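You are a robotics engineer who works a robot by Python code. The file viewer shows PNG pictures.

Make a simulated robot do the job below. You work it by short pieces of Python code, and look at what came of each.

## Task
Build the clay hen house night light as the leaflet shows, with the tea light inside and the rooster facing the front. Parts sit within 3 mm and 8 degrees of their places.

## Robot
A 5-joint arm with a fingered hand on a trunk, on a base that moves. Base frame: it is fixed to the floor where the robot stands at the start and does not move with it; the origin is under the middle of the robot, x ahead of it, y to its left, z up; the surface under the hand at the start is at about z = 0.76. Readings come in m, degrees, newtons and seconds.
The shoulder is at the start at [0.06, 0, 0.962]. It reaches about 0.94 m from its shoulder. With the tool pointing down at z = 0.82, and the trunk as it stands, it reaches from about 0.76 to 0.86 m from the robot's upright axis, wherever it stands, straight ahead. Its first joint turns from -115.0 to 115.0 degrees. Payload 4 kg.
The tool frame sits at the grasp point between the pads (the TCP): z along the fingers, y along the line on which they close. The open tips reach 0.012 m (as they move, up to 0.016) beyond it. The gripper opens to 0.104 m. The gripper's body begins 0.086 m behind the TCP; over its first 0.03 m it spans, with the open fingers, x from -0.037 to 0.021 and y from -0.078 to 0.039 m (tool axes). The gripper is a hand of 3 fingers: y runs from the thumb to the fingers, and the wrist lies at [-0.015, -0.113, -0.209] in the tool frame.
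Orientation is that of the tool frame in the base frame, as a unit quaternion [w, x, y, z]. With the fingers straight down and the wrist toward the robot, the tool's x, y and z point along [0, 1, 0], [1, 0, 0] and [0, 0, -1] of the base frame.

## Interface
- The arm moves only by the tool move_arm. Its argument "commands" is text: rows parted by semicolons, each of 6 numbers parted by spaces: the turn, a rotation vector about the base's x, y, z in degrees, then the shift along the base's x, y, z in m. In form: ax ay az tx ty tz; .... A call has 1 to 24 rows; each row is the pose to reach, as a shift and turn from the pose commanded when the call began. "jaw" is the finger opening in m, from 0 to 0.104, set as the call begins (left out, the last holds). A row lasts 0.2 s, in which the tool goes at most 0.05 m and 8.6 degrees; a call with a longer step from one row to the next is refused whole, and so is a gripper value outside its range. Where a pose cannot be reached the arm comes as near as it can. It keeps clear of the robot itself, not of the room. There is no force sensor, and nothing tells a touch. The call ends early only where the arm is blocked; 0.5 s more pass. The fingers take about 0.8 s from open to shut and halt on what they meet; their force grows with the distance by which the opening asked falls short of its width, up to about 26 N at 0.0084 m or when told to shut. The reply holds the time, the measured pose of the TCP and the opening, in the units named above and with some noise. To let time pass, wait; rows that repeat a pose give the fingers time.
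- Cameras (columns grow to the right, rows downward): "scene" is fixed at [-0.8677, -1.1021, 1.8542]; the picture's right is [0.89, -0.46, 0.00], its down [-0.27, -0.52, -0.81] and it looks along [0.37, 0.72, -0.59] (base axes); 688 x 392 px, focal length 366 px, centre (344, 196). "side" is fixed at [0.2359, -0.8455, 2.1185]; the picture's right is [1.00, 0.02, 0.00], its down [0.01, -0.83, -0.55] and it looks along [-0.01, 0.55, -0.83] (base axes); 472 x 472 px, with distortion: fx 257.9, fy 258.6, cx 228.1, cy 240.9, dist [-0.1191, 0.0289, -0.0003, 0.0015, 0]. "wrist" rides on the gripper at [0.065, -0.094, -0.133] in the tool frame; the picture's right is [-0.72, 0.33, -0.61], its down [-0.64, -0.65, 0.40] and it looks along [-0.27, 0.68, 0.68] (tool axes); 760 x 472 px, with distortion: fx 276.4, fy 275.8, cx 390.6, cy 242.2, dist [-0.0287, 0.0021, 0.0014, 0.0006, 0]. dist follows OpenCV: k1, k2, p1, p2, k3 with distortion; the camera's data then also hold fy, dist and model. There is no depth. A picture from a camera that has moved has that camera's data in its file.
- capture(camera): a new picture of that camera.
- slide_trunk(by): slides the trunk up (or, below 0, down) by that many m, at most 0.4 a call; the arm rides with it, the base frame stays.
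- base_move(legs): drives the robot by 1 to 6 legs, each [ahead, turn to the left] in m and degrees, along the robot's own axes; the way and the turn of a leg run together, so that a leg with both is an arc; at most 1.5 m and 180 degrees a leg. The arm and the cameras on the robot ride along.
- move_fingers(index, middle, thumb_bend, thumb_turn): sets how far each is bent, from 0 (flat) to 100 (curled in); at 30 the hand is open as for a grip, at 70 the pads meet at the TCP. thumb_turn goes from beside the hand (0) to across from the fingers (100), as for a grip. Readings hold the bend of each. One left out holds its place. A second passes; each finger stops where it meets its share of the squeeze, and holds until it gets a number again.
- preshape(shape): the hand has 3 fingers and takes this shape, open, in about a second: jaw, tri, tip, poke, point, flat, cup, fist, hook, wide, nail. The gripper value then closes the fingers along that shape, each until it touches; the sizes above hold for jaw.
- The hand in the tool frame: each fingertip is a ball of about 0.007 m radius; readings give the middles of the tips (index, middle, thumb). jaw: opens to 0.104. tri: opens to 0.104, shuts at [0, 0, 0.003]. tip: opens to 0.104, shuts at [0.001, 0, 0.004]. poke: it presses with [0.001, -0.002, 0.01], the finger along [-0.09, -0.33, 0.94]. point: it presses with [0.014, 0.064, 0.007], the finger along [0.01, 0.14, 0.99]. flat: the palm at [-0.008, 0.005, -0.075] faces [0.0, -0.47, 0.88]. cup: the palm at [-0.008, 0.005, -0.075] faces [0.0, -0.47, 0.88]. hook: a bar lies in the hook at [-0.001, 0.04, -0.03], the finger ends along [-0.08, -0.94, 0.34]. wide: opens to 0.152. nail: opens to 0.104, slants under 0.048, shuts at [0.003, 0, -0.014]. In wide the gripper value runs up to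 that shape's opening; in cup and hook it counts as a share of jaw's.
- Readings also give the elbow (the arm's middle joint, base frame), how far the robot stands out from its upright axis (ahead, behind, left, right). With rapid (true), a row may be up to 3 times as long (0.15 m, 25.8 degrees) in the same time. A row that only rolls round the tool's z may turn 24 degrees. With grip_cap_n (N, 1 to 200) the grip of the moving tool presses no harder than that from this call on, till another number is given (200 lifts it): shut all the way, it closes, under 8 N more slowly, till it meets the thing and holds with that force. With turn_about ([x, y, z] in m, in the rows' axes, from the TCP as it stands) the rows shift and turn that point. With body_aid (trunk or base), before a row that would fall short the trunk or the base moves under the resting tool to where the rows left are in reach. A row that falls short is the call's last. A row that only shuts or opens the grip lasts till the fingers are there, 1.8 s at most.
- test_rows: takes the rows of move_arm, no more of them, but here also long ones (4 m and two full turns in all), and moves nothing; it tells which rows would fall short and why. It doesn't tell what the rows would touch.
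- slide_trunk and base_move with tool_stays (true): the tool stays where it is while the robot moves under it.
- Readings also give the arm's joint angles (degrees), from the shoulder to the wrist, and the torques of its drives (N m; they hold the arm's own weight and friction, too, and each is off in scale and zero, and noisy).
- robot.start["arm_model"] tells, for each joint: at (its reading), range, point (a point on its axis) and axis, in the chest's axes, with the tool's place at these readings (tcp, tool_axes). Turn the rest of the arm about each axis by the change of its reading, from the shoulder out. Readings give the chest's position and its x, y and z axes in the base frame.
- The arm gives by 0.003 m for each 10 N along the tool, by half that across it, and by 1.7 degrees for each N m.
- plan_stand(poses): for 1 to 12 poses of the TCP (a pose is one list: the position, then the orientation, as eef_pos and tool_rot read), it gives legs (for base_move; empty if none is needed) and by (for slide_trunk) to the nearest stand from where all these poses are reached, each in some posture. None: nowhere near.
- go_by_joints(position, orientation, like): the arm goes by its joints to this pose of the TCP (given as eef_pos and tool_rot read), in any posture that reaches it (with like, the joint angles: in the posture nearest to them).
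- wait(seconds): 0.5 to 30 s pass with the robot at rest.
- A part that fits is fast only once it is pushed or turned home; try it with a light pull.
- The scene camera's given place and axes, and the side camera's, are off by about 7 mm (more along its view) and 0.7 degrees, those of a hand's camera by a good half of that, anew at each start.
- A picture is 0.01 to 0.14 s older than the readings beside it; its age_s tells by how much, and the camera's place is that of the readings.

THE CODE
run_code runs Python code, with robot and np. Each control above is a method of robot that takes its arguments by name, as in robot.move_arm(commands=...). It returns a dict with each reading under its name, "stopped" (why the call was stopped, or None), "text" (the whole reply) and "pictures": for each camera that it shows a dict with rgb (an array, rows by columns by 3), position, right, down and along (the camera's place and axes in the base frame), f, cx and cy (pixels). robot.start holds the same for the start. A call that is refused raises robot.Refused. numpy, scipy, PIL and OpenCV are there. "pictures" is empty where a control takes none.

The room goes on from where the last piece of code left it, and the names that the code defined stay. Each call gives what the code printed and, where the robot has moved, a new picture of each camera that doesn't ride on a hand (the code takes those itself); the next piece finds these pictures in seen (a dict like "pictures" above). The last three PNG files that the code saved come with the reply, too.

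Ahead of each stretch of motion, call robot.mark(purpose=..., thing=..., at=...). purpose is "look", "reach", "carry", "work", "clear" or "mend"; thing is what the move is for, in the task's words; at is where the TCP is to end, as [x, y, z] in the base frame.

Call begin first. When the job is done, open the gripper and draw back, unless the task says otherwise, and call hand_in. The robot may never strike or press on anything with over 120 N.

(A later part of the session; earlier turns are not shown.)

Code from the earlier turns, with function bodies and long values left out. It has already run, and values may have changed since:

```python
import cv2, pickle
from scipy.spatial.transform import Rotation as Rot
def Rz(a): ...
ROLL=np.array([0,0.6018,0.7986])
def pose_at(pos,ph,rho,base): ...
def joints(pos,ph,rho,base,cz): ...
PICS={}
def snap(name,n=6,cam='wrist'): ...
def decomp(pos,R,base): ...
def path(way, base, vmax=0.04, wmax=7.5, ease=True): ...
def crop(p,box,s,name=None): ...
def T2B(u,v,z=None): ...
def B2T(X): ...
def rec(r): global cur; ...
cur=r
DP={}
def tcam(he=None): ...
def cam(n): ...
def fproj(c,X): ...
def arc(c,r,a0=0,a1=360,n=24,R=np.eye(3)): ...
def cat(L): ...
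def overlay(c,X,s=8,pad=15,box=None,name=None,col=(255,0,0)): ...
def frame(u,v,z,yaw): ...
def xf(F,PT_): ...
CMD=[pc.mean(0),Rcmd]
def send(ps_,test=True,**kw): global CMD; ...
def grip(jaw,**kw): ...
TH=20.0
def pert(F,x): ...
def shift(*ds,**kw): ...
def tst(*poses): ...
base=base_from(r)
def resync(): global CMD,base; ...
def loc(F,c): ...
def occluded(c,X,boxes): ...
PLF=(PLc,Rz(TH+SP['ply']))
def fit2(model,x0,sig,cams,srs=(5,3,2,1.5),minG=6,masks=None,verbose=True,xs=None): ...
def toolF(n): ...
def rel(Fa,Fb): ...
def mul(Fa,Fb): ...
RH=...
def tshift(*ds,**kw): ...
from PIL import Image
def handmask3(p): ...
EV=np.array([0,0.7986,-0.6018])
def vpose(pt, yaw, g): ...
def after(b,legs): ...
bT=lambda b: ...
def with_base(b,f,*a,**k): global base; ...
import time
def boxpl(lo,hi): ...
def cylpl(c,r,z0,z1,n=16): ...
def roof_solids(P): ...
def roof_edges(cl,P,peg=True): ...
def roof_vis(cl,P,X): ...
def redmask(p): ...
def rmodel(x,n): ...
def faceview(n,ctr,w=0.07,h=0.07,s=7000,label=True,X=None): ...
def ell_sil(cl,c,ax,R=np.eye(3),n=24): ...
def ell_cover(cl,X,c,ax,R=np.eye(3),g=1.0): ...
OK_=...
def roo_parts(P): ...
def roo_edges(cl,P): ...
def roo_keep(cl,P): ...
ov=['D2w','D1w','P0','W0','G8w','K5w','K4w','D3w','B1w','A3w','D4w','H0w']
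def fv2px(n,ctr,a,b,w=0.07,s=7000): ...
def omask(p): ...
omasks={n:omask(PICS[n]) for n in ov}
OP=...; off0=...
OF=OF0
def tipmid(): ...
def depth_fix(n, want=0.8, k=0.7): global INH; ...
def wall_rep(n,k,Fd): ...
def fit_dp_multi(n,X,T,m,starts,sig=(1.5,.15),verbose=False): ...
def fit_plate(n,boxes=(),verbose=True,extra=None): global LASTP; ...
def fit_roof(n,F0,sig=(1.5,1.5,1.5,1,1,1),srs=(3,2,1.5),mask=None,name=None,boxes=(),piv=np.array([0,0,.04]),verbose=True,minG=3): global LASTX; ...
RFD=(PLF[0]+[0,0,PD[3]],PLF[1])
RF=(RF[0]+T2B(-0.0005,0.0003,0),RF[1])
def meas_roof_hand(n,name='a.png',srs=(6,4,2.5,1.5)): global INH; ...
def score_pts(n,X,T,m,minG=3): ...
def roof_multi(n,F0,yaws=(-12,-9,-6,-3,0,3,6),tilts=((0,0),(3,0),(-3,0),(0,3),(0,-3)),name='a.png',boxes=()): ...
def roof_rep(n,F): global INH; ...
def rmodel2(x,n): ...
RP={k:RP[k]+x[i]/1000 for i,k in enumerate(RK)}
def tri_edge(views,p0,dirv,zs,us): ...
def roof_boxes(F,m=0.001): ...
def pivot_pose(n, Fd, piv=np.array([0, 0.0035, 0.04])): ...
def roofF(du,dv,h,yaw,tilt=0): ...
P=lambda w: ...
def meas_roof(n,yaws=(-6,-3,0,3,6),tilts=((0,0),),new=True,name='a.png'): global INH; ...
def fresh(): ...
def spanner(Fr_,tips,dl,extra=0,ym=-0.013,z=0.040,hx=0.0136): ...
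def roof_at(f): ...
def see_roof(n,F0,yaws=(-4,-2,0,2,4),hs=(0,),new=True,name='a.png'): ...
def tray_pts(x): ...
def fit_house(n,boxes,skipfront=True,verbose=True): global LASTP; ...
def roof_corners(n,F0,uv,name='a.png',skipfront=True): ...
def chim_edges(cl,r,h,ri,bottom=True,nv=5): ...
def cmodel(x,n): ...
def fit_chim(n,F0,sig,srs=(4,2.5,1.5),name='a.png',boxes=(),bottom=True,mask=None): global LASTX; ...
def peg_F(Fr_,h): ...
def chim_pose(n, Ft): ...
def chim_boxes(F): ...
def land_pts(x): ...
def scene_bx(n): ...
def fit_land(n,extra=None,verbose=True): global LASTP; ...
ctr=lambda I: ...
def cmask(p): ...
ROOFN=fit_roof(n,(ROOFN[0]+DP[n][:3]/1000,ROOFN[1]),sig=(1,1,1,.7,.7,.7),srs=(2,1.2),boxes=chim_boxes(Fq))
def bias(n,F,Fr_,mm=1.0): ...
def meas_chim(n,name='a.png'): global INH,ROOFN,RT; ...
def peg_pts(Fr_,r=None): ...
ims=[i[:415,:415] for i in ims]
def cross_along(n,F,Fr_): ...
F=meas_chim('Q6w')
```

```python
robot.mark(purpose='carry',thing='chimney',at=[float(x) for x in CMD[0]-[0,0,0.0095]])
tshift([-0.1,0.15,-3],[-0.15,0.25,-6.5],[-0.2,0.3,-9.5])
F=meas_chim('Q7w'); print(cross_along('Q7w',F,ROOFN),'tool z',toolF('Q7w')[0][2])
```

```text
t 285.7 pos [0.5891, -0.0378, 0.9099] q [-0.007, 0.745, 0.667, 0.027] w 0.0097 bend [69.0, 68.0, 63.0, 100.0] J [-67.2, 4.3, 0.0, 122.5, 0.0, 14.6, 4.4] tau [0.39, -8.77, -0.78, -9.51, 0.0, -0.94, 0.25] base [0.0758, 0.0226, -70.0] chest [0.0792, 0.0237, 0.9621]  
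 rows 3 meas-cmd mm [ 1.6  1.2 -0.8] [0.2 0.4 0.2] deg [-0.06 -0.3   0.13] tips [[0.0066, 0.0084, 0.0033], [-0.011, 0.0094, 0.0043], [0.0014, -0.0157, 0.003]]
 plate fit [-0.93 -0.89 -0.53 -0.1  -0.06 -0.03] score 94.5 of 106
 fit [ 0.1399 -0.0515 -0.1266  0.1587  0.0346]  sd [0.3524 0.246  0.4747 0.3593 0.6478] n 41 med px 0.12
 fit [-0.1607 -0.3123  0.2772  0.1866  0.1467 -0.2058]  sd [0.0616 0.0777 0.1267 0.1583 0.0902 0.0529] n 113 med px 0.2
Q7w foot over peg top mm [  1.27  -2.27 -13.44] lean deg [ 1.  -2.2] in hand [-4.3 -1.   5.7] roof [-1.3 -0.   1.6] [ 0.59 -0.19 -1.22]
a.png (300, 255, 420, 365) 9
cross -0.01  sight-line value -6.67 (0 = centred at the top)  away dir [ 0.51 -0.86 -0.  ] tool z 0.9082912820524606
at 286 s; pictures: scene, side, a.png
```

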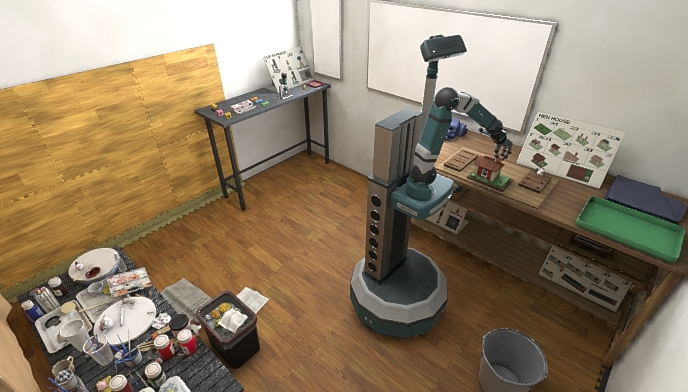

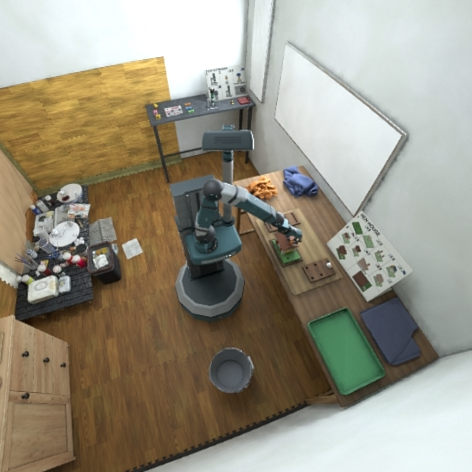

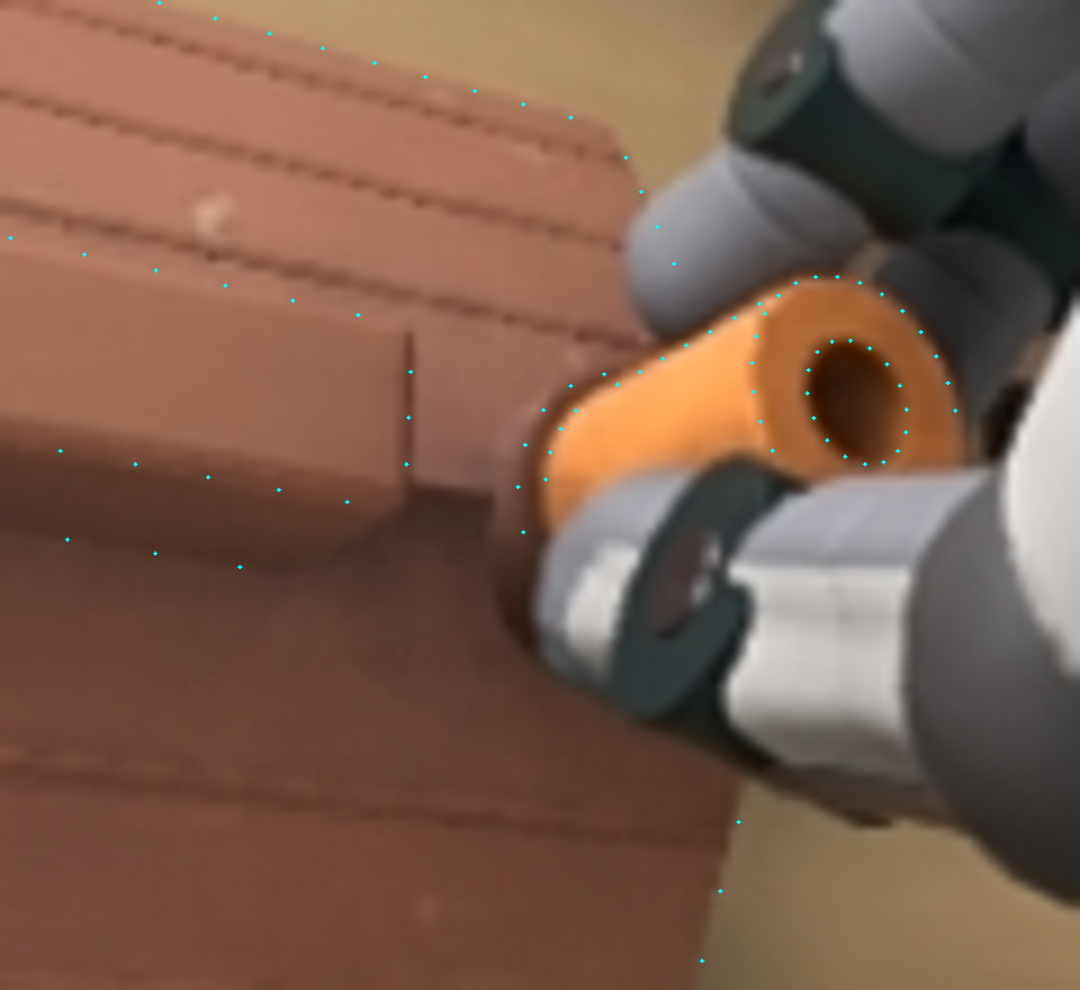

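```python
tshift([0,0,-1.5],[0,0,-3.0])
robot.mark(purpose='clear',thing='chimney',at=[float(x) for x in CMD[0]+[0,0,0.045]])
send([(CMD[0]+[0,0,0.001],CMD[1]),(CMD[0]+[0,0,0.002],CMD[1])],jaw=0.034,grip_cap_n=200)
shift([0,0,0.008],[0,0,0.026],[0,0,0.043],test=False)
n='Q8w'; snap(n,3); fit_land(n); ROOFN=fit_roof(n,ROOFN,sig=(1,1,1,.5,.5,.5),srs=(2,1.2),boxes=chim_boxes(peg_F(ROOFN,-0.011))); XR=LASTX.copy()
Fs_=(ROOFN[0]+ROOFN[1]@[0,RP['by'],RP['bz']],ROOFN[1]); CHF=fit_chim(n,Fs_,(1,1,1,1.5,1.5),srs=(3,2,1.2),name=None); G=rel(Fs_,CHF); Gr=rel(RFD,ROOFN)
print('chimney off seat',(G[0]*1000).round(2),np.degrees(G[1][:2,2]).round(1),'roof',(Gr[0]*1000).round(1),Rot.from_matrix(Gr[1]).as_rotvec(degrees=True).round(2))
overlay(cam(n),np.vstack([XR,LASTX]),name='a.png',s=6,col=(0,255,255));
```

```text
t 286.2 pos [0.5894, -0.0375, 0.9082] q [-0.006, 0.744, 0.668, 0.027] w 0.0098 bend [69.0, 68.0, 63.0, 100.0] J [-67.3, 4.5, 0.0, 122.5, 0.0, 14.3, 4.4] tau [0.78, -6.99, -0.46, -7.1, 0.07, -0.25, 0.1] base [0.0758, 0.0226, -70.0] chest [0.079, 0.0237, 0.9622]  
 rows 2 meas-cmd mm [ 3.1 -0.1  1.1] [0.5 0.7 1.5] deg [-0.17 -0.51  0.2 ] tips [[0.0066, 0.0084, 0.0033], [-0.011, 0.0094, 0.0043], [0.0014, -0.0157, 0.003]]
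t 287.2 pos [0.5884, -0.0389, 0.9079] q [-0.006, 0.744, 0.667, 0.027] w 0.0351 bend [56.0, 57.0, 56.0, 100.0] J [-67.3, 4.4, 0.0, 122.7, 0.0, 14.4, 4.4] tau [0.81, -10.39, -0.39, -9.97, 0.01, -0.85, 0.09] base [0.0758, 0.0226, -70.0] chest [0.0794, 0.0236, 0.9621]  
 rows 2 meas-cmd mm [ 2.  -0.1 -1.2] [-0.5 -0.7 -0.8] deg [-0.19 -0.29  0.2 ] tips [[0.0053, 0.0258, 0.003], [-0.0106, 0.0247, 0.0032], [0.0002, -0.0255, 0.0028]]
t 288.3 pos [0.5907, -0.0385, 0.9526] q [-0.007, 0.745, 0.667, 0.026] w 0.0358 bend [57.0, 57.0, 56.0, 100.0] J [-67.2, 1.0, 0.0, 118.8, 0.0, 21.7, 4.3] tau [1.32, -8.47, -0.37, -10.6, -0.01, -0.91, 0.16] base [0.0758, 0.0226, -70.0] chest [0.0793, 0.0237, 0.9621]  
 rows 3 meas-cmd mm [ 2.5 -1.4 -0. ] [ 1.8 -0.3  0.9] deg [-0.2  -0.43  0.16] tips [[0.0061, 0.0232, 0.0034], [-0.0107, 0.0241, 0.0042], [0.001, -0.0253, 0.0034]]
 plate fit [-1.48  1.18 -1.47  0.03  0.05 -0.06] score 103.0 of 117
 fit [-0.138   0.0502 -0.1323 -0.1107 -0.2266  0.0899]  sd [0.0698 0.0757 0.1554 0.1487 0.1091 0.0624] n 124 med px 0.21
 fit [ 0.5258 -0.6097 -0.9821 -1.4559 -0.8453]  sd [0.3316 0.251  0.6864 0.3316 0.3593] n 46 med px 0.1
chimney off seat [ 0.39 -1.22 -0.97] [-0.3  1.7] roof [-1.3 -0.1  1.5] [ 0.41 -0.37 -1.13]
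a.png (138, 239, 383, 419) 6
at 288 s; pictures: scene, side, a.png
```

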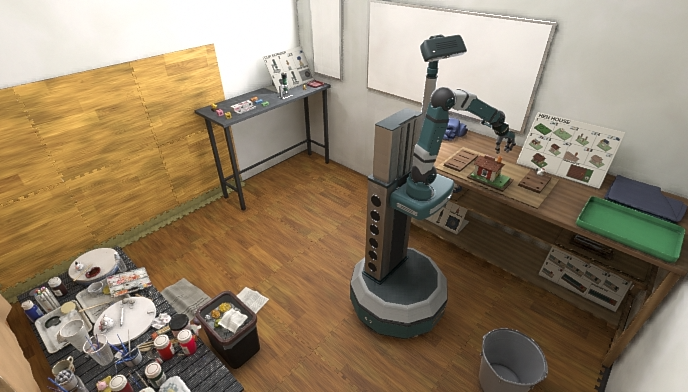

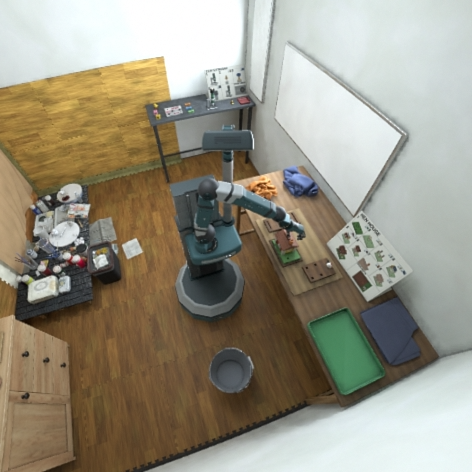

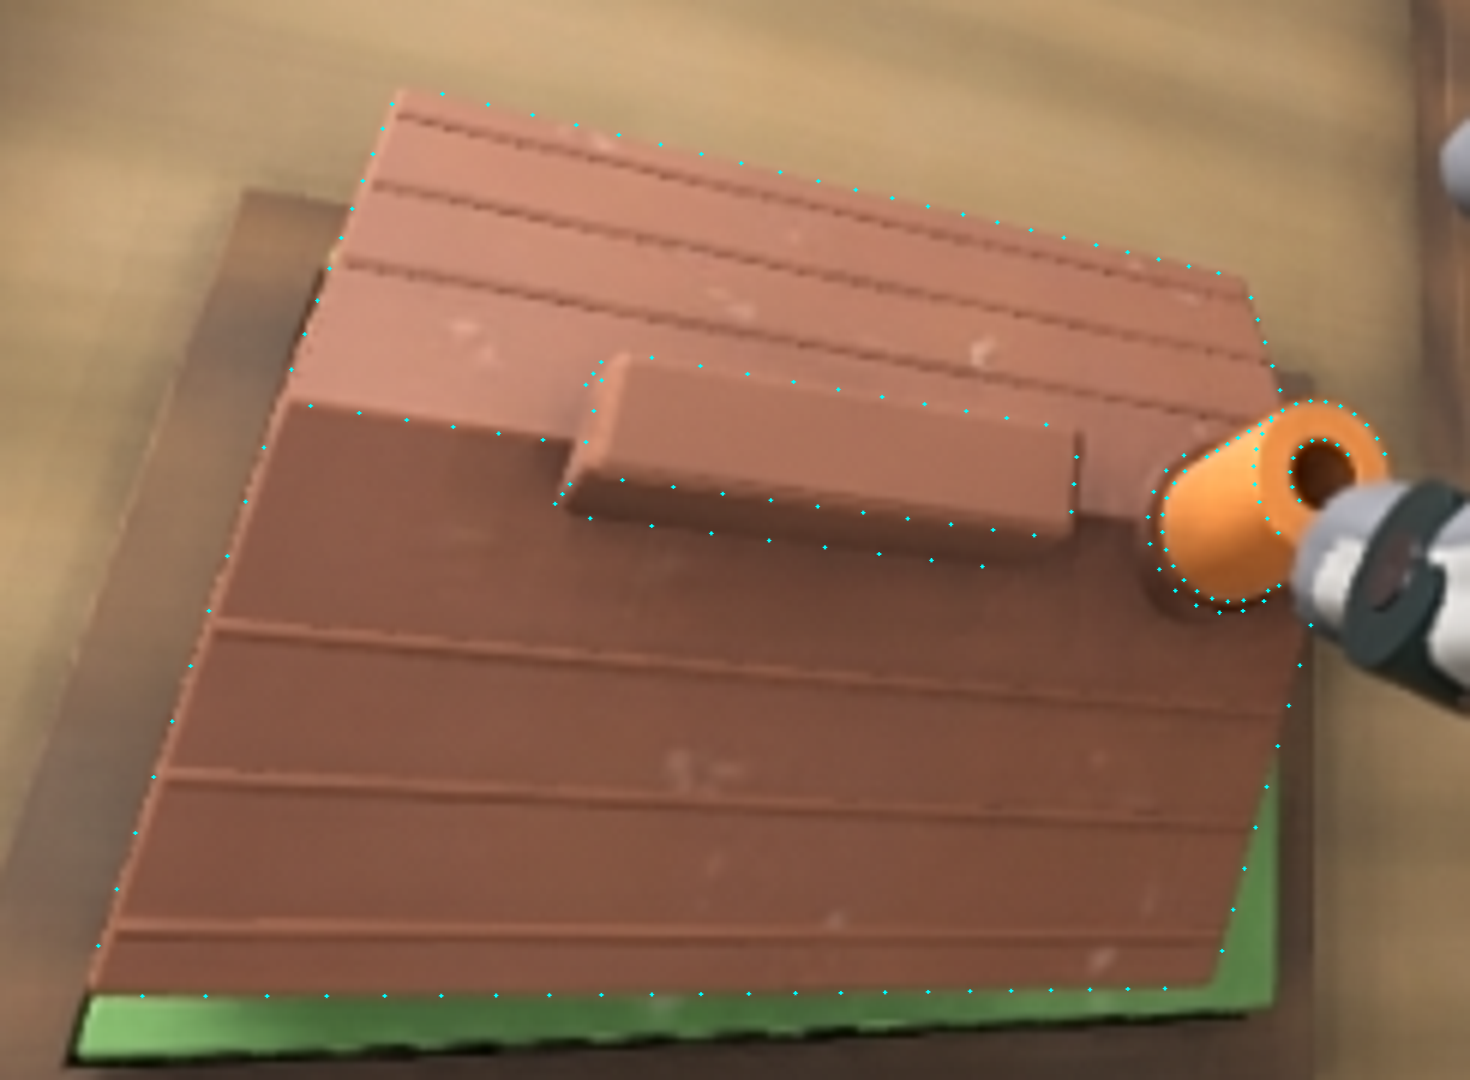

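```python
gH=np.array([-0.002,0.0003,0.0034]); HC=np.array([OP['hx'],0,OP['hz']])/1000
def roo_tool(Fo,dl=np.zeros(3)):
    yaw=np.degrees(np.arctan2(Fo[1][1,0],Fo[1][0,0]))-TH; pt=Fo[0]+Fo[1]@HC
    w,R=vpose(pt-dl,yaw,np.array([gH[0],gH@EV,gH@ROLL])); return w,R
print(RH)
OD=(PLF[0]+PLF[1]@[RH[0],RH[1],0.0],PLF[1]@Rz(180))
legs=[[0.105,20]]; b1=after(base,legs); print(bT(b1))
for Fo in (OF,(OF[0]+[0,0,.05],OF[1]),(OD[0]+[0,0,.05],OD[1]),OD):
    w,R=with_base(b1,roo_tool,Fo); print(B2T(np.array(w[:3])),np.round(w[3:],1),joints(w[:3],w[3],w[4],b1,0.962).round(),Rot.from_matrix(pose_at(w[:3],w[3],w[4],b1)[0]@R.T).magnitude())
w,R=with_base(b1,roo_tool,OF); I=rel((np.array(w[:3]),R),OF)
for o in (0.027,0.014): print(((np.array([[.006,o,.0035],[-.011,o,.0035],[0,-o-.0015,.003]])-I[0])@I[1]*1000).round(1).tolist())
print([ (j['range']) for j in robot.start['arm_model']['joints']] if 'joints' in robot.start['arm_model'] else robot.start['arm_model'])
```

```text
[-0.0199 -0.0851  0.0058]
[  0.101  -0.107 -69.996]
[ 0.7316 -0.414   0.8161] [90.  63.7] [-44.  58.  47.  75.  64.] 8.401357643539274e-05
[ 0.7316 -0.414   0.8661] [90.  63.7] [-44.  57.  42.  82.  64.] 8.401357643539274e-05
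[ 0.5103 -0.2805  0.8706] [ 90.  163.8] [-54.   5. 123.  52. 164.] 0.00019404030707437442
[ 0.5103 -0.2805  0.8206] [ 90.  163.8] [-54.  10. 126.  43. 164.] 0.00019404030707437442
[[28.3, 8.0, 11.9], [28.3, -9.0, 11.9], [-15.7, 2.0, 45.7]]
[[17.9, 8.0, 19.7], [17.9, -9.0, 19.7], [-5.4, 2.0, 37.9]]
{'at': [33.34, 20.74, 0.0, 81.33, 0.0, 40.93, 0.84], 'range': [[-112.0, 112.0], [-18.0, 155.0], [0.0, 0.0], [2.0, 147.0], [0.0, 0.0], [-115.0, 115.0], [-172.0, 172.0]], 'point': [[0.06, 0.0, -0.0999], [0.06, 0.0, 0.0001], [0.0901, -0.0198, 0.0953], [0.1895, -0.0852, 0.3042], [0.2888, -0.1505, 0.317], [0.4858, -0.2801, 0.2666], [0.521, -0.3033, 0.2107]], 'axis': [[0.0, 0.0, -1.0], [0.5496, 0.8354, 0.0], [0.0, 0.0, 0.0], [0.5496, 0.8354, 0.0], [0.0, 0.0, 0.0], [0.5496, 0.8354, 0.0], [0.5028, -0.3308, -0.7986]], 'slides': [False, False, False, False, False, False, False], 'tcp': [0.5893, -0.3296, 0.0575], 'tool_axes': [[0.5593, 0.8289, 0.0088], [0.8289, -0.5593, 0.0], [0.0049, 0.0073, -1.0]]}
at 288 s; pictures: none, as the robot has not moved
```

```python
w,R=with_base(b1,roo_tool,OF)
robot.mark(purpose='reach',thing='rooster',at=[float(x) for x in w[:3]])
rec(robot.base_move(legs=legs)); time.sleep(.5); resync()
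dl=np.array([0.0010,0.0,-0.0018]); w,R=roo_tool(OF,dl); az0,ph0,rho0=decomp(*CMD,base); pe=np.array(w[:3]); p0=CMD[0].copy()
way=[list(p0*.5+pe*.5+[0,0,0.062])+[72,34],list(pe+T2B(-.008,.02,0.06))+[88,w[4]-3],list(pe+[0,0,0.03])+w[3:]]
ps=path([list(p0)+[ph0,rho0]]+way,base,0.04,8,True); print(len(ps)); print(np.array([B2T(p[0]) for p in ps]).round(3)); print(tst(*ps))
```

```text
t 289.9 pos [0.6313, 0.053, 0.9509] q [-0.011, 0.615, 0.788, 0.025] w 0.0356 bend [57.0, 57.0, 57.0, 100.0] J [-67.2, 1.1, 0.0, 118.8, 0.0, 21.6, 4.4] tau [0.76, -9.44, -0.52, -10.01, 0.03, -1.06, 0.12] base [0.1326, -0.0657, -49.6] chest [0.1306, -0.0662, 0.9619]  
base [ 0.1001 -0.1069] -69.64 cmd [ 0.6124 -0.1676  0.9512] off plane [0.02 0.   0.  ]
13
[[ 0.618 -0.179  0.951]
 [ 0.627 -0.199  0.951]
 [ 0.637 -0.219  0.95 ]
 [ 0.646 -0.239  0.95 ]
 [ 0.656 -0.259  0.949]
 [ 0.666 -0.28   0.947]
 [ 0.676 -0.3    0.945]
 [ 0.686 -0.319  0.938]
 [ 0.696 -0.339  0.927]
 [ 0.706 -0.359  0.911]
 [ 0.717 -0.381  0.891]
 [ 0.727 -0.405  0.863]
 [ 0.731 -0.414  0.848]]
every row is in reach
at 290 s; pictures: scene, side
```

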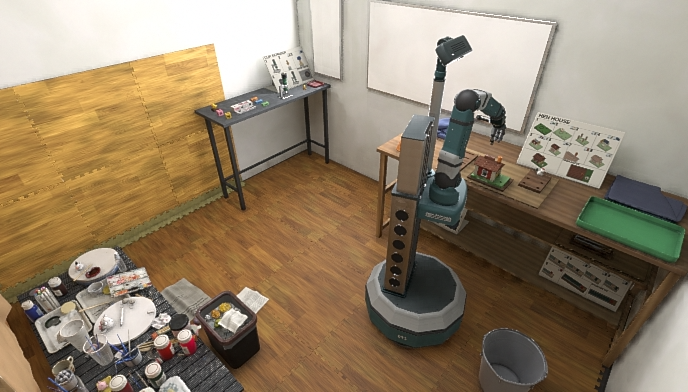

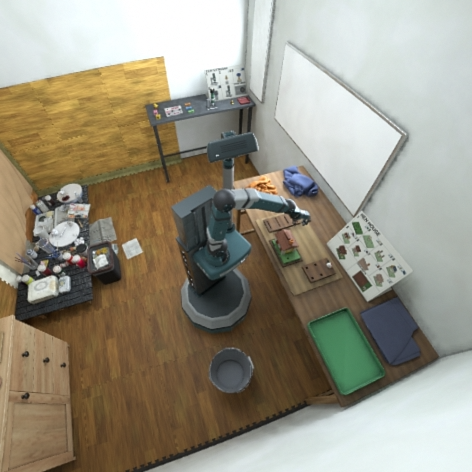

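```python
send(ps,jaw=0.04)
def fit_roo(n,F0,sig,srs=(4,2.5,1.5),mask=None,name='a.png',boxes=(),verbose=True,piv=HC):
    global LASTX
    c=cam(n); cl=loc(F0,c); X,T=roo_edges(cl,OP); k=roo_keep(cl,OP)&~occluded(c,xf(F0,(X,T))[0],boxes); X,T=X[k],T[k]
    m=handmask3(PICS[n]) if mask is None else mask
    def mk(x):
        G=pert((F0[0]+F0[1]@piv,F0[1]),np.r_[x[:3]/1000,x[3:]]); return G[0]-G[1]@piv,G[1]
    x=fit2(lambda x,n_:xf(mk(x),(X,T)),np.zeros(6),sig,{n:c},srs,5,{n:m},verbose); F=mk(x)
    Xw=xf(F,(X,T))[0]; uv=fproj(c,Xw).astype(int); LASTX=Xw[m[np.clip(uv[:,1],0,471),np.clip(uv[:,0],0,759)]==0]
    if name: overlay(c,LASTX,name=name,pad=30,s=9,col=(0,255,255))
    return F
n='R0w'; snap(n,3); DP[n]=np.zeros(6)
F=fit_roo(n,OF,(2,2,1,.3,.3,1.5),srs=(5,3,2,1.5)); G=rel(toolF(n),F)
print('tips',((np.array(cur['fingertips'])-G[0])@G[1]*1000).round(1).tolist(),'grip point',((gH-G[0])@G[1]*1000).round(1))
crop(PICS[n],(0,0,760,472),1.8,'b.png')
```

```text
t 293.0 pos [0.8262, -0.1382, 0.8445] q [-0.313, 0.933, 0.169, -0.058] w 0.0404 bend [55.0, 55.0, 56.0, 100.0] J [-44.0, 56.4, 0.0, 45.6, 0.0, 78.2, 63.8] tau [-0.07, -20.77, -0.63, -10.08, 0.09, -0.21, 0.12] base [0.1325, -0.0655, -49.6] chest [0.1309, -0.0664, 0.962]  
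 rows 13 meas-cmd mm [-0.9  0.4 -2.9] [-1.8  0.6 -3.4] deg [-0.09  0.2   0.07] tips [[0.0065, 0.027, 0.0043], [-0.0109, 0.0269, 0.0037], [-0.0002, -0.0283, 0.0028]]
 fit [-0.0729  0.8738  1.0025 -0.0732  0.0108 -0.3215]  sd [0.2285 0.0823 0.5869 0.2247 0.2267 0.3845] n 62 med px 0.21
a.png (312, 240, 417, 352) 9
tips [[27.6, 6.7, 39.2], [28.0, -10.7, 39.8], [-15.6, -0.2, 73.7]] grip point [ 6.9 -1.9 56. ]
at 293 s; pictures: scene, side, a.png, b.png
```

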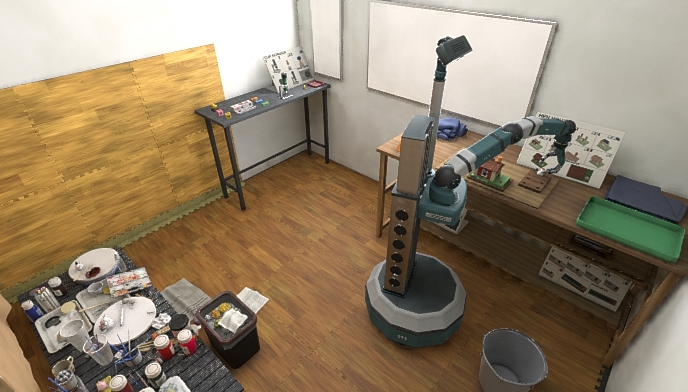

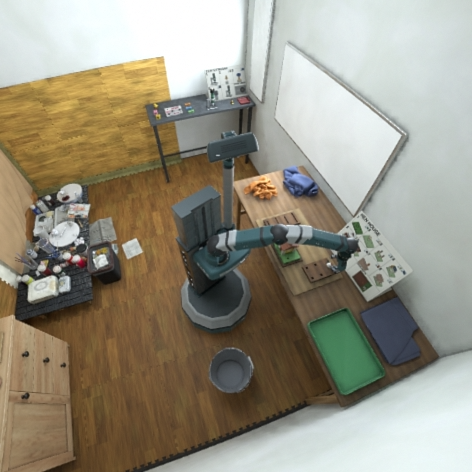

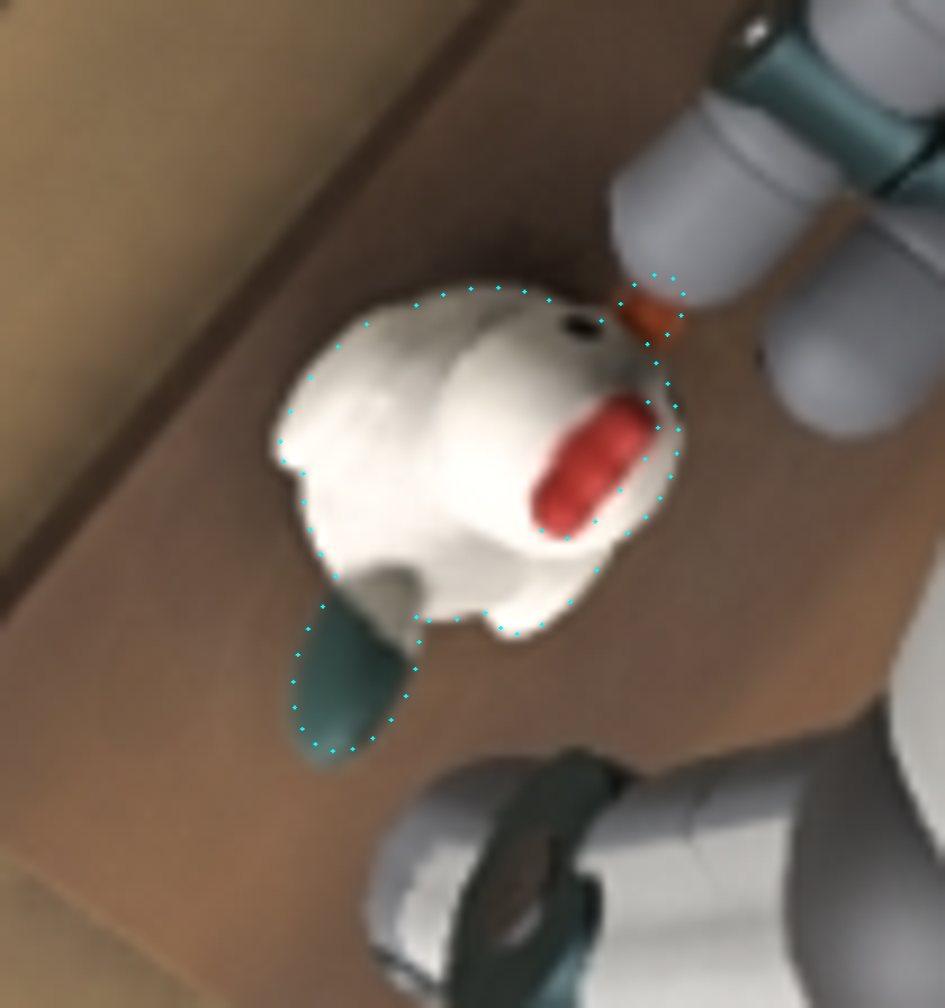

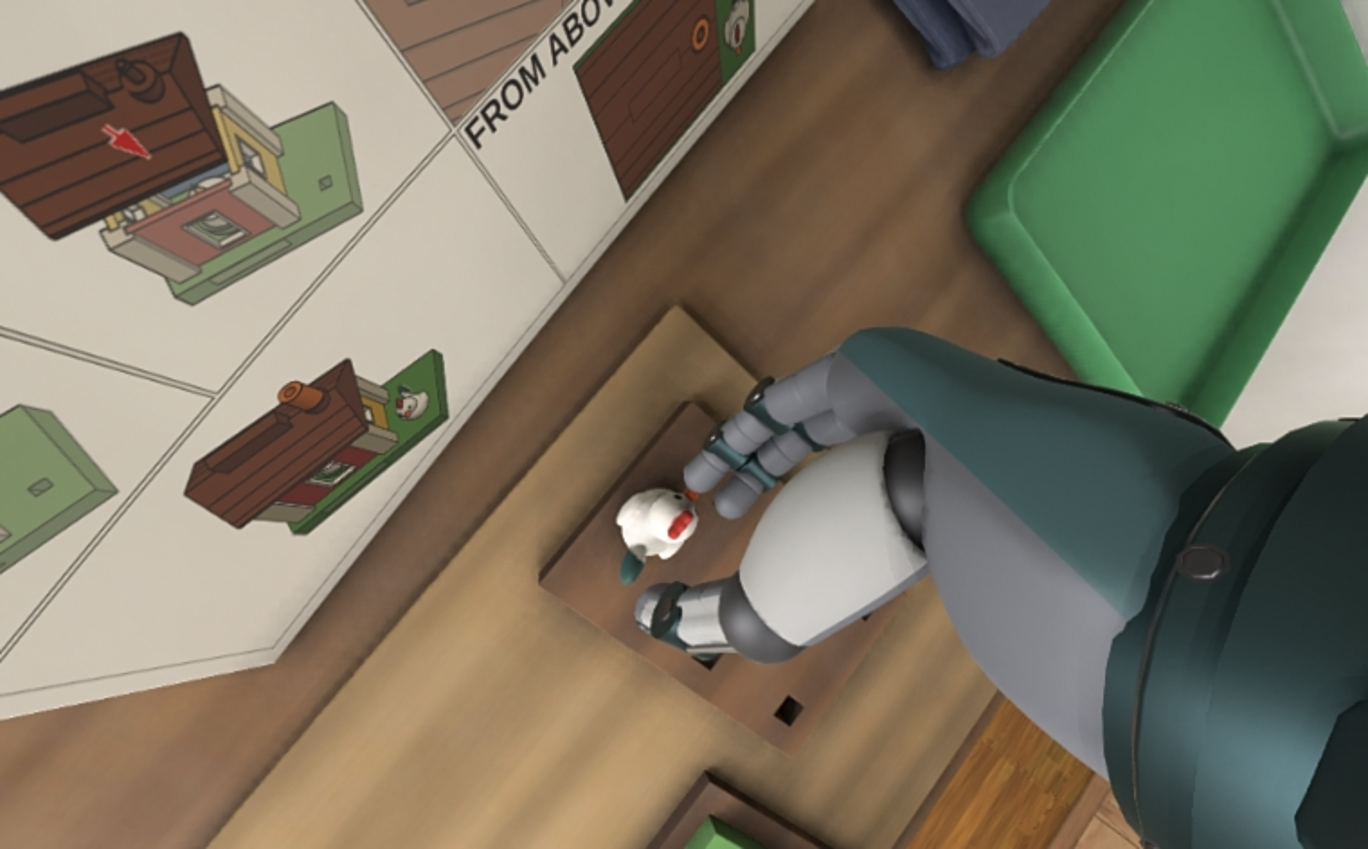

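```python
def scene_bx(n):
    return [(frame(.6125,-.0115,.767,0),(-.113,-.051,0),(.113,.051,.0150)),(frame(.672,-.406,.767,0),(-.09,-.057,0),(.09,.057,.018)),(PLF,(-.07,-.122,-.03),(.07,.08,-.01)),(PLF,(-.056,-.108,-.03),(.056,.064,0)),(PLF,(-.046,-.056,0),(.046,.056,.063)),(RFD,(-.056,-.066,0),(.056,.066,.05))]
fit_land('R0w'); overlay(cam('R0w'),LASTP,name='b.png',s=2,col=(0,255,255))
ov2=ov+['R0w','N4w','N0w']; ocams={n_:cam(n_) for n_ in ov2}
for n_ in ('R0w','N4w','N0w'): omasks[n_]=handmask3(PICS[n_])
cv2.circle(omasks['R0w'],(388,264),12,255,-1)
off0=np.vstack([off0[:len(ov)],np.zeros((3,3))]); OF0=OF
for it in range(2):
    OCL={n_:loc(OF0,ocams[n_]) for n_ in ov2}; OKEEP={n_:roo_keep(OCL[n_],OP) for n_ in ov2}
    def omodel(x,n_):
        P_={k:OP[k]+x[4+i] for i,k in enumerate(OK_)}; F_=pert(OF0,np.r_[x[:3]/1000,0,0,x[3]]); j=4+len(OK_)+3*ov2.index(n_)
        X,T=roo_edges(OCL[n_],P_); X,T=xf(F_,(X[OKEEP[n_]],T[OKEEP[n_]])); return X-x[j:j+3]/1000,T
    xs=np.r_[np.zeros(4+len(OK_)),off0.ravel()]
    x=fit2(omodel,np.zeros(len(xs)),[2,2,.01,2]+[5 if k=='tt' else .7 for k in OK_]+[1.0]*(3*len(ov))+[.5]*3+[1]*6,ocams,(2.5,1.5),5,omasks,False,xs=xs)
    XX={n_:omodel(x,n_)[0] for n_ in ov2}
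    OP={k:OP[k]+x[4+i] for i,k in enumerate(OK_)}; OF0=pert(OF0,np.r_[x[:3]/1000,0,0,x[3]]); off0=x[4+len(OK_):].reshape(-1,3)
OF=OF0; HC=np.array([OP['hx'],0,OP['hz']])/1000
print(B2T(OF[0]),Rot.from_matrix(Rz(-TH)@OF[1]).as_rotvec(degrees=True),{k:round(float(v),1) for k,v in OP.items()}); print(off0[-3:].round(1))
F=fit_roo('R0w',OF,(2,2,.5,.3,.3,1.5),srs=(2,1.5),mask=omasks['R0w'],piv=HC); G=rel(toolF('R0w'),F)
print('grip point',((gH-G[0])@G[1]*1000).round(1),'head',HC*1000,'true-cmd',((toolF('R0w')[0]-CMD[0])*1000).round(1))
```

```text
plate fit [-2.33 -1.13 -1.35  0.01 -0.06 -0.05] score 27.4 of 29
b.png (110, 160, 580, 472) 2
[ 0.7287 -0.4048  0.7851] [  0.       0.     -89.6518] {'bx': 15.5, 'by': 13.2, 'bz': 13.7, 'bh': 11.8, 'hx': 7.0, 'hz': 28.5, 'hr': 10.0, 'tx': -17.9, 'tz': 24.8, 'ta': 6.6, 'tb': 4.0, 'tc': 10.5, 'tt': -21.2, 'wx': -1.9, 'wy': 12.6, 'wz': 13.7, 'wa': 8.2, 'wb': 2.9, 'wc': 5.6, 'cx': 7.2, 'cz': 40.8, 'cs': 3.3, 'ca': 3.2, 'cb': 2.1, 'cc': 4.4, 'kx': 19.7, 'kz': 27.2, 'ka': 3.4, 'kb': 2.5}
[[ 1.   0.3 -0.5]
 [-1.3 -0.4 -0.2]
 [ 0.1  0.3 -0.1]]
 fit [-1.0552 -0.2745  0.2994 -0.1346  0.0399  0.0834]  sd [0.157  0.077  0.4025 0.2171 0.2034 0.2945] n 62 med px 0.14
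a.png (312, 241, 416, 353) 9
grip point [ 6.8 -2.4 55.4] head [ 6.9536  0.     28.5239] true-cmd [-3.2 -0.8 -4.2]
at 293 s; pictures: b.png, a.png
```

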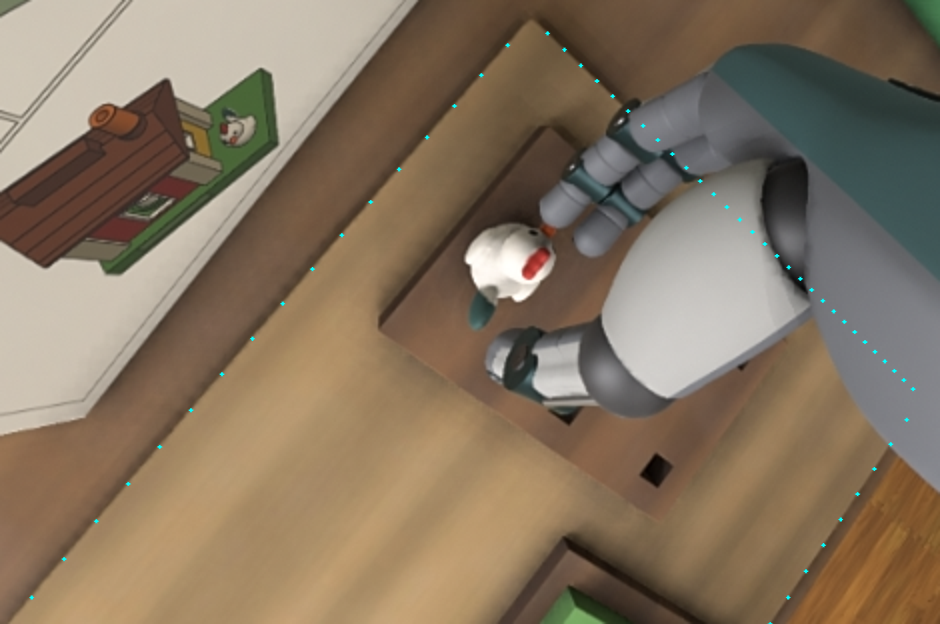

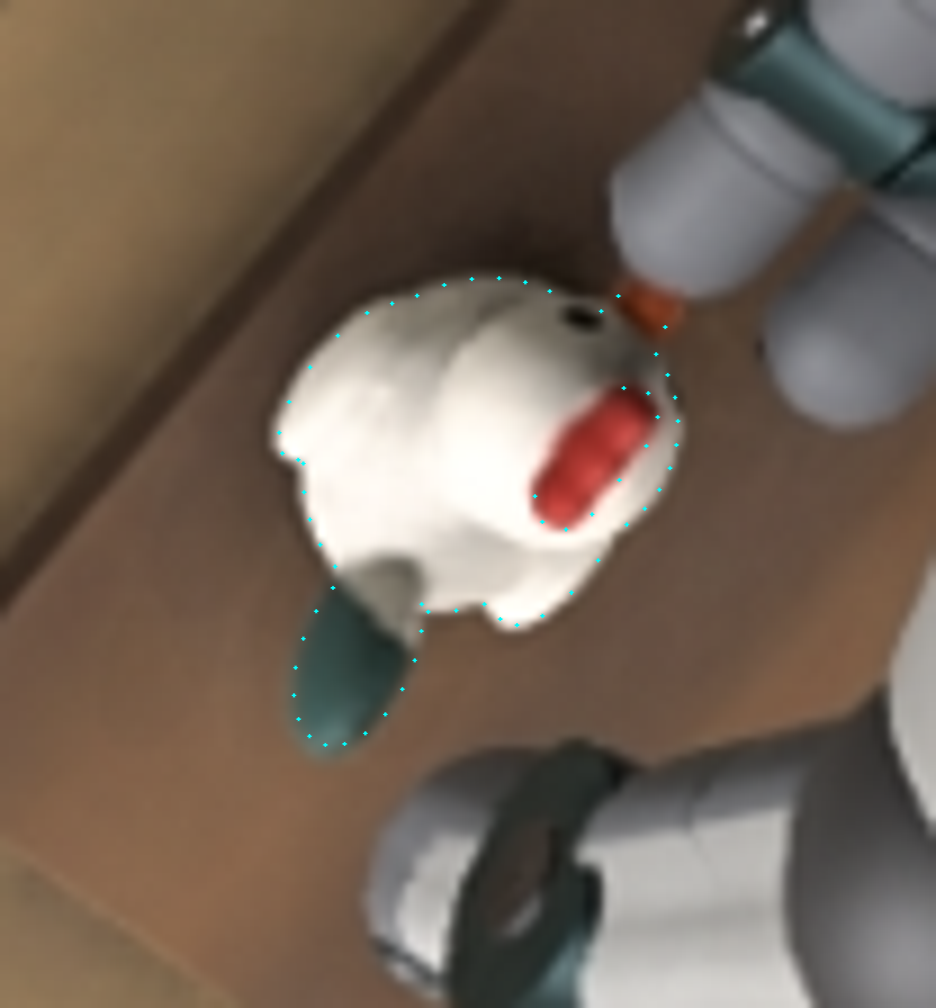

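```python
tshift([2.2,-0.2,-6],[2.4,-0.2,-17],[2.4,-0.2,-26.3])
n='R1w'; snap(n,3); fit_land(n)
def rmask(p):
    m=handmask3(p); tc=tcam(); ft=np.array(p['reading']['fingertips'])
    for f,d in ((ft[0],[0.002,0.022,-0.022]),(ft[1],[0,0.022,-0.022])):
        Pp=np.array([f,f+d]); uv=fproj(tc,Pp); cv2.line(m,tuple(uv[0].astype(int).tolist()),tuple(uv[1].astype(int).tolist()),255,int(2*0.0075/np.linalg.norm(f-tc['position'])*276+3))
    return m
F=fit_roo(n,F,(2,2,.7,.3,.3,1.0),srs=(4,2,1.5),mask=rmask(PICS[n]),piv=HC); G=rel(toolF(n),F)
print('tips',((np.array(cur['fingertips'])-G[0])@G[1]*1000).round(1).tolist(),'grip point',((gH-G[0])@G[1]*1000).round(1),B2T(F[0]))
```

```text
t 293.9 pos [0.831, -0.1371, 0.821] q [-0.312, 0.933, 0.17, -0.056] w 0.0404 bend [55.0, 55.0, 56.0, 100.0] J [-44.1, 58.4, 0.0, 46.0, 0.0, 75.6, 63.8] tau [0.3, -21.38, -0.33, -10.09, 0.0, -0.16, 0.12] base [0.1325, -0.0655, -49.6] chest [0.1308, -0.0663, 0.9619]  
 rows 3 meas-cmd mm [ 0.1  0.6 -2.8] [ 0.6  1.1 -0.6] deg [-0.02 -0.03  0.15] tips [[0.0065, 0.027, 0.0043], [-0.0109, 0.0269, 0.0037], [-0.0002, -0.0283, 0.0028]]
 plate fit [-2.1  -0.91 -0.33 -0.01 -0.01 -0.11] score 24.7 of 26
 fit [ 0.0938 -0.0167  0.4118 -0.1251  0.0126 -0.0051]  sd [0.191  0.0838 0.4354 0.2223 0.2097 0.3839] n 45 med px 0.12
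a.png (321, 250, 431, 356) 9
tips [[27.7, 9.9, 12.9], [28.0, -7.5, 13.4], [-15.4, 2.9, 47.5]] grip point [ 7.   1.2 29.7] [ 0.7277 -0.4048  0.7858]
at 294 s; pictures: scene, side, a.png
```

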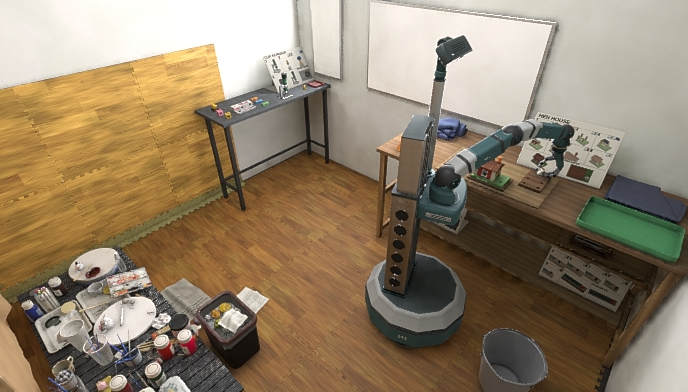

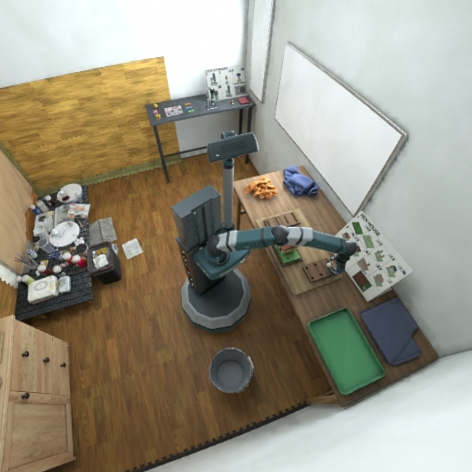

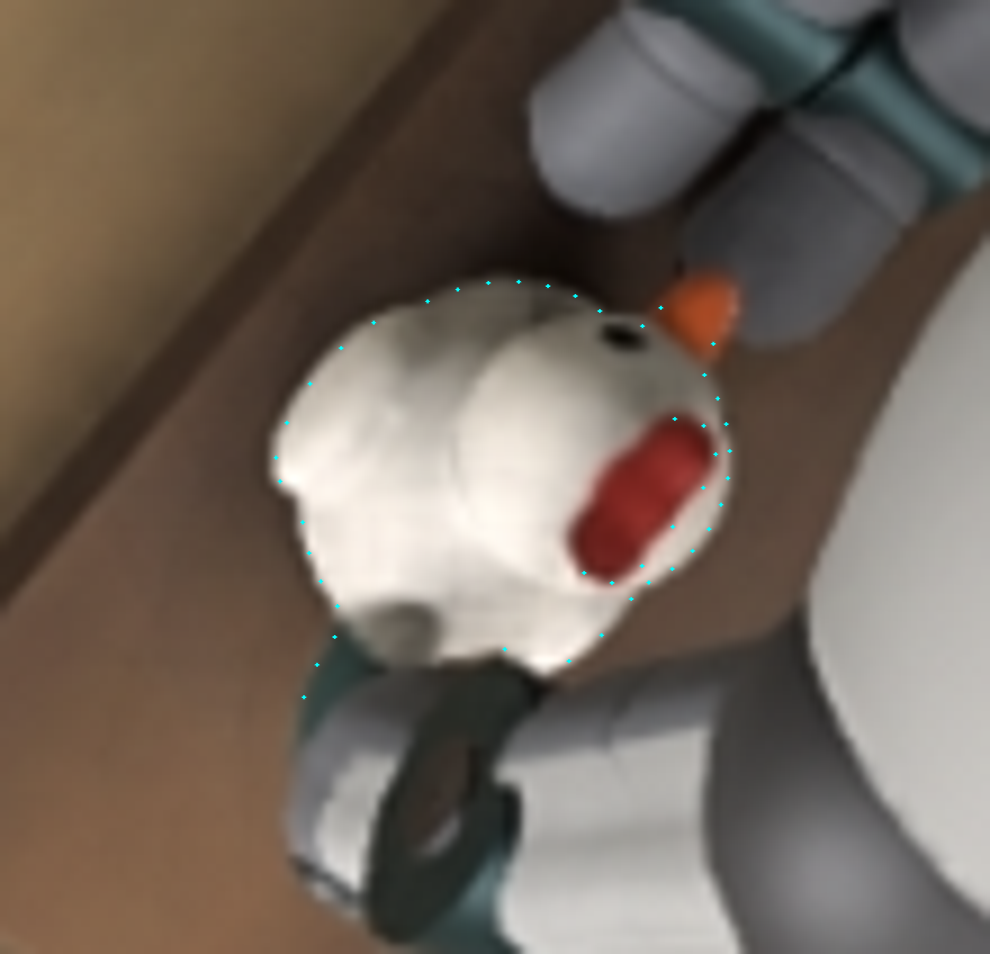

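```python
tshift([-1.0,0,-1.3],jaw=0.03)
grip(0.0,grip_cap_n=7)
n='R2w'; snap(n,3); fit_land(n)
F=fit_roo(n,F,(1.5,1.5,.7,2,2,2),srs=(4,2,1.5),mask=rmask(PICS[n]),piv=HC); INH=rel(toolF(n),F)
print('tips',((np.array(cur['fingertips'])-INH[0])@INH[1]*1000).round(1).tolist(),B2T(F[0]),Rot.from_matrix(OF[1].T@F[1]).as_rotvec(degrees=True).round(1))
```

```text
t 294.6 pos [0.8297, -0.1375, 0.8198] q [-0.312, 0.933, 0.17, -0.056] w 0.0322 bend [58.0, 58.0, 58.0, 100.0] J [-44.1, 58.0, 0.0, 46.8, 0.0, 75.1, 63.8] tau [0.39, -21.22, -0.61, -9.9, 0.03, 0.06, 0.11] base [0.1325, -0.0655, -49.6] chest [0.1308, -0.0663, 0.9619]  
 rows 1 meas-cmd mm [-0.  -0.1 -2. ] [ 0.3  1.  -0.5] deg [-0.14  0.03  0.14] tips [[0.0062, 0.0231, 0.0043], [-0.0106, 0.0233, 0.0037], [-0.0003, -0.0227, 0.0024]]
t 295.7 pos [0.8299, -0.1376, 0.8195] q [-0.312, 0.933, 0.17, -0.056] w 0.0182 bend [64.0, 63.0, 63.0, 100.0] J [-44.1, 58.1, 0.0, 46.7, 0.0, 75.2, 63.8] tau [-0.21, -21.15, -0.63, -10.17, -0.02, 0.02, 0.15] base [0.1325, -0.0656, -49.6] chest [0.1308, -0.0664, 0.9619]  
 rows 1 meas-cmd mm [ 0.1 -0.3 -2.3] [ 0.5  0.9 -0.8] deg [-0.14  0.04  0.14] tips [[0.0065, 0.0145, 0.0037], [-0.0106, 0.0156, 0.0042], [0.0015, -0.0146, 0.0028]]
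 plate fit [-2.2  -0.31 -1.37  0.03 -0.06 -0.1 ] score 24.5 of 26
 fit [-0.0928  0.7355  0.5989 -0.4637 -1.0406  0.3484]  sd [0.3746 0.1796 0.6165 0.6314 0.919  0.3887] n 30 med px 0.16
a.png (319, 251, 430, 372) 9
tips [[18.9, 8.3, 18.2], [19.5, -8.8, 17.3], [-3.5, 3.5, 36.9]] [ 0.7282 -0.4045  0.7863] [ 0.7 -1.   0.4]
at 296 s; pictures: scene, side, a.png
```

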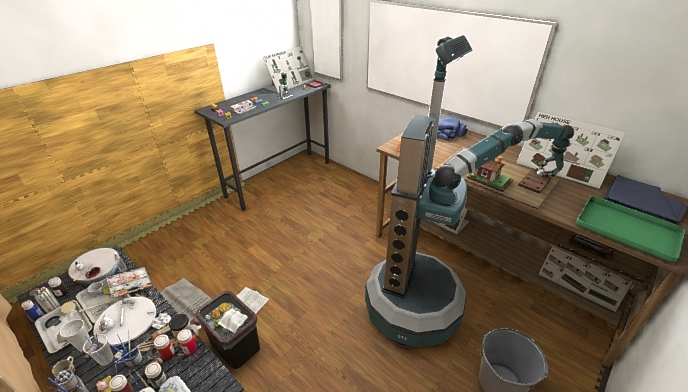

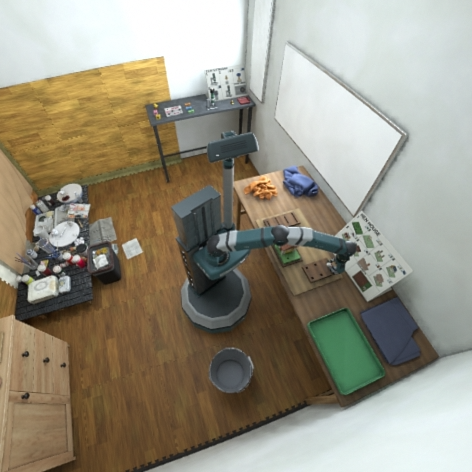

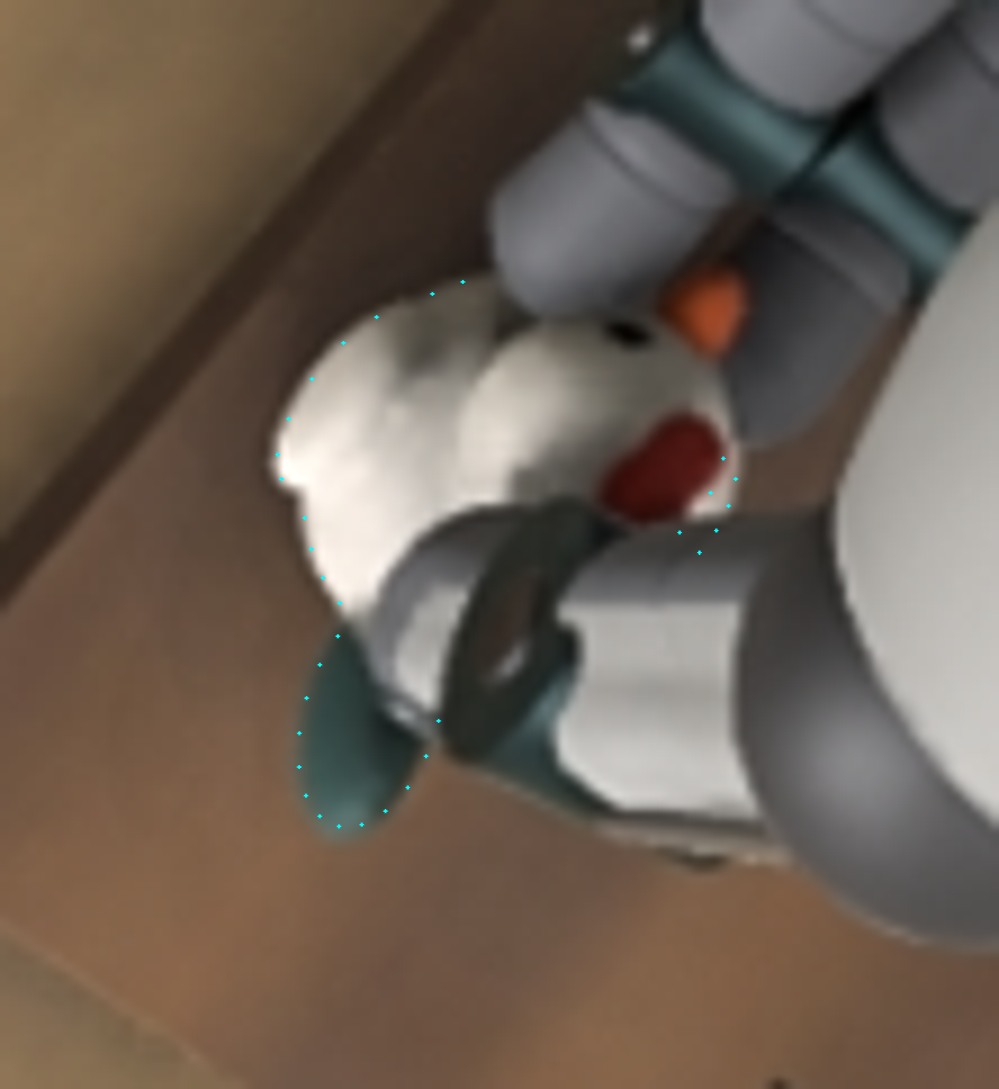

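```python
I_grasp=INH
robot.mark(purpose='carry',thing='rooster',at=[float(x) for x in roo_tool(OD)[0][:3]])
tshift([0,0,2.5],[0,0,7],[0,0,13],[0,0,19])
n='R3w'; snap(n,3); fit_land(n)
F=fit_roo(n,mul(toolF(n),INH),(1.5,1.5,.7,4,4,4),srs=(5,3,2,1.5),mask=rmask(PICS[n]),piv=HC); INH=rel(toolF(n),F)
print('tips',((np.array(cur['fingertips'])-INH[0])@INH[1]*1000).round(1).tolist(),B2T(F[0]),Rot.from_matrix(OF[1].T@F[1]).as_rotvec(degrees=True).round(1))
A_=np.array(crop(PICS['R2w'],(320,250,430,370),7)); B_=np.array(crop(PICS['R3w'],(320,250,430,370),7)); Image.fromarray(np.hstack([A_,B_])).save('b.png')
```

```text
t 297.0 pos [0.8284, -0.1371, 0.8388] q [-0.313, 0.933, 0.17, -0.057] w 0.0155 bend [66.0, 64.0, 64.0, 100.0] J [-44.1, 57.2, 0.0, 45.2, 0.0, 77.6, 63.9] tau [0.83, -20.68, 0.0, -10.65, 0.05, 0.11, 0.02] base [0.1324, -0.0655, -49.6] chest [0.1308, -0.0663, 0.9619]  
 rows 4 meas-cmd mm [ 0.2  1.3 -0.9] [-1.   1.4 -0.5] deg [-0.04 -0.04  0.14] tips [[0.0056, 0.0131, 0.0041], [-0.0106, 0.0156, 0.0042], [0.0004, -0.0131, 0.0024]]
 plate fit [-2.44 -1.12 -1.49 -0.02 -0.06 -0.12] score 27.9 of 29
 fit [-1.5898  0.5873  0.523   1.3505 -1.8477  6.9351]  sd [0.4763 0.2227 0.6164 0.83   1.2534 0.537 ] n 27 med px 0.15
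a.png (319, 253, 430, 378) 9
tips [[19.7, 6.7, 18.0], [19.7, -9.6, 17.3], [-0.5, 4.9, 35.4]] [ 0.7273 -0.4022  0.8072] [ 3.  -0.3  7.3]
at 297 s; pictures: scene, side, a.png, b.png
```

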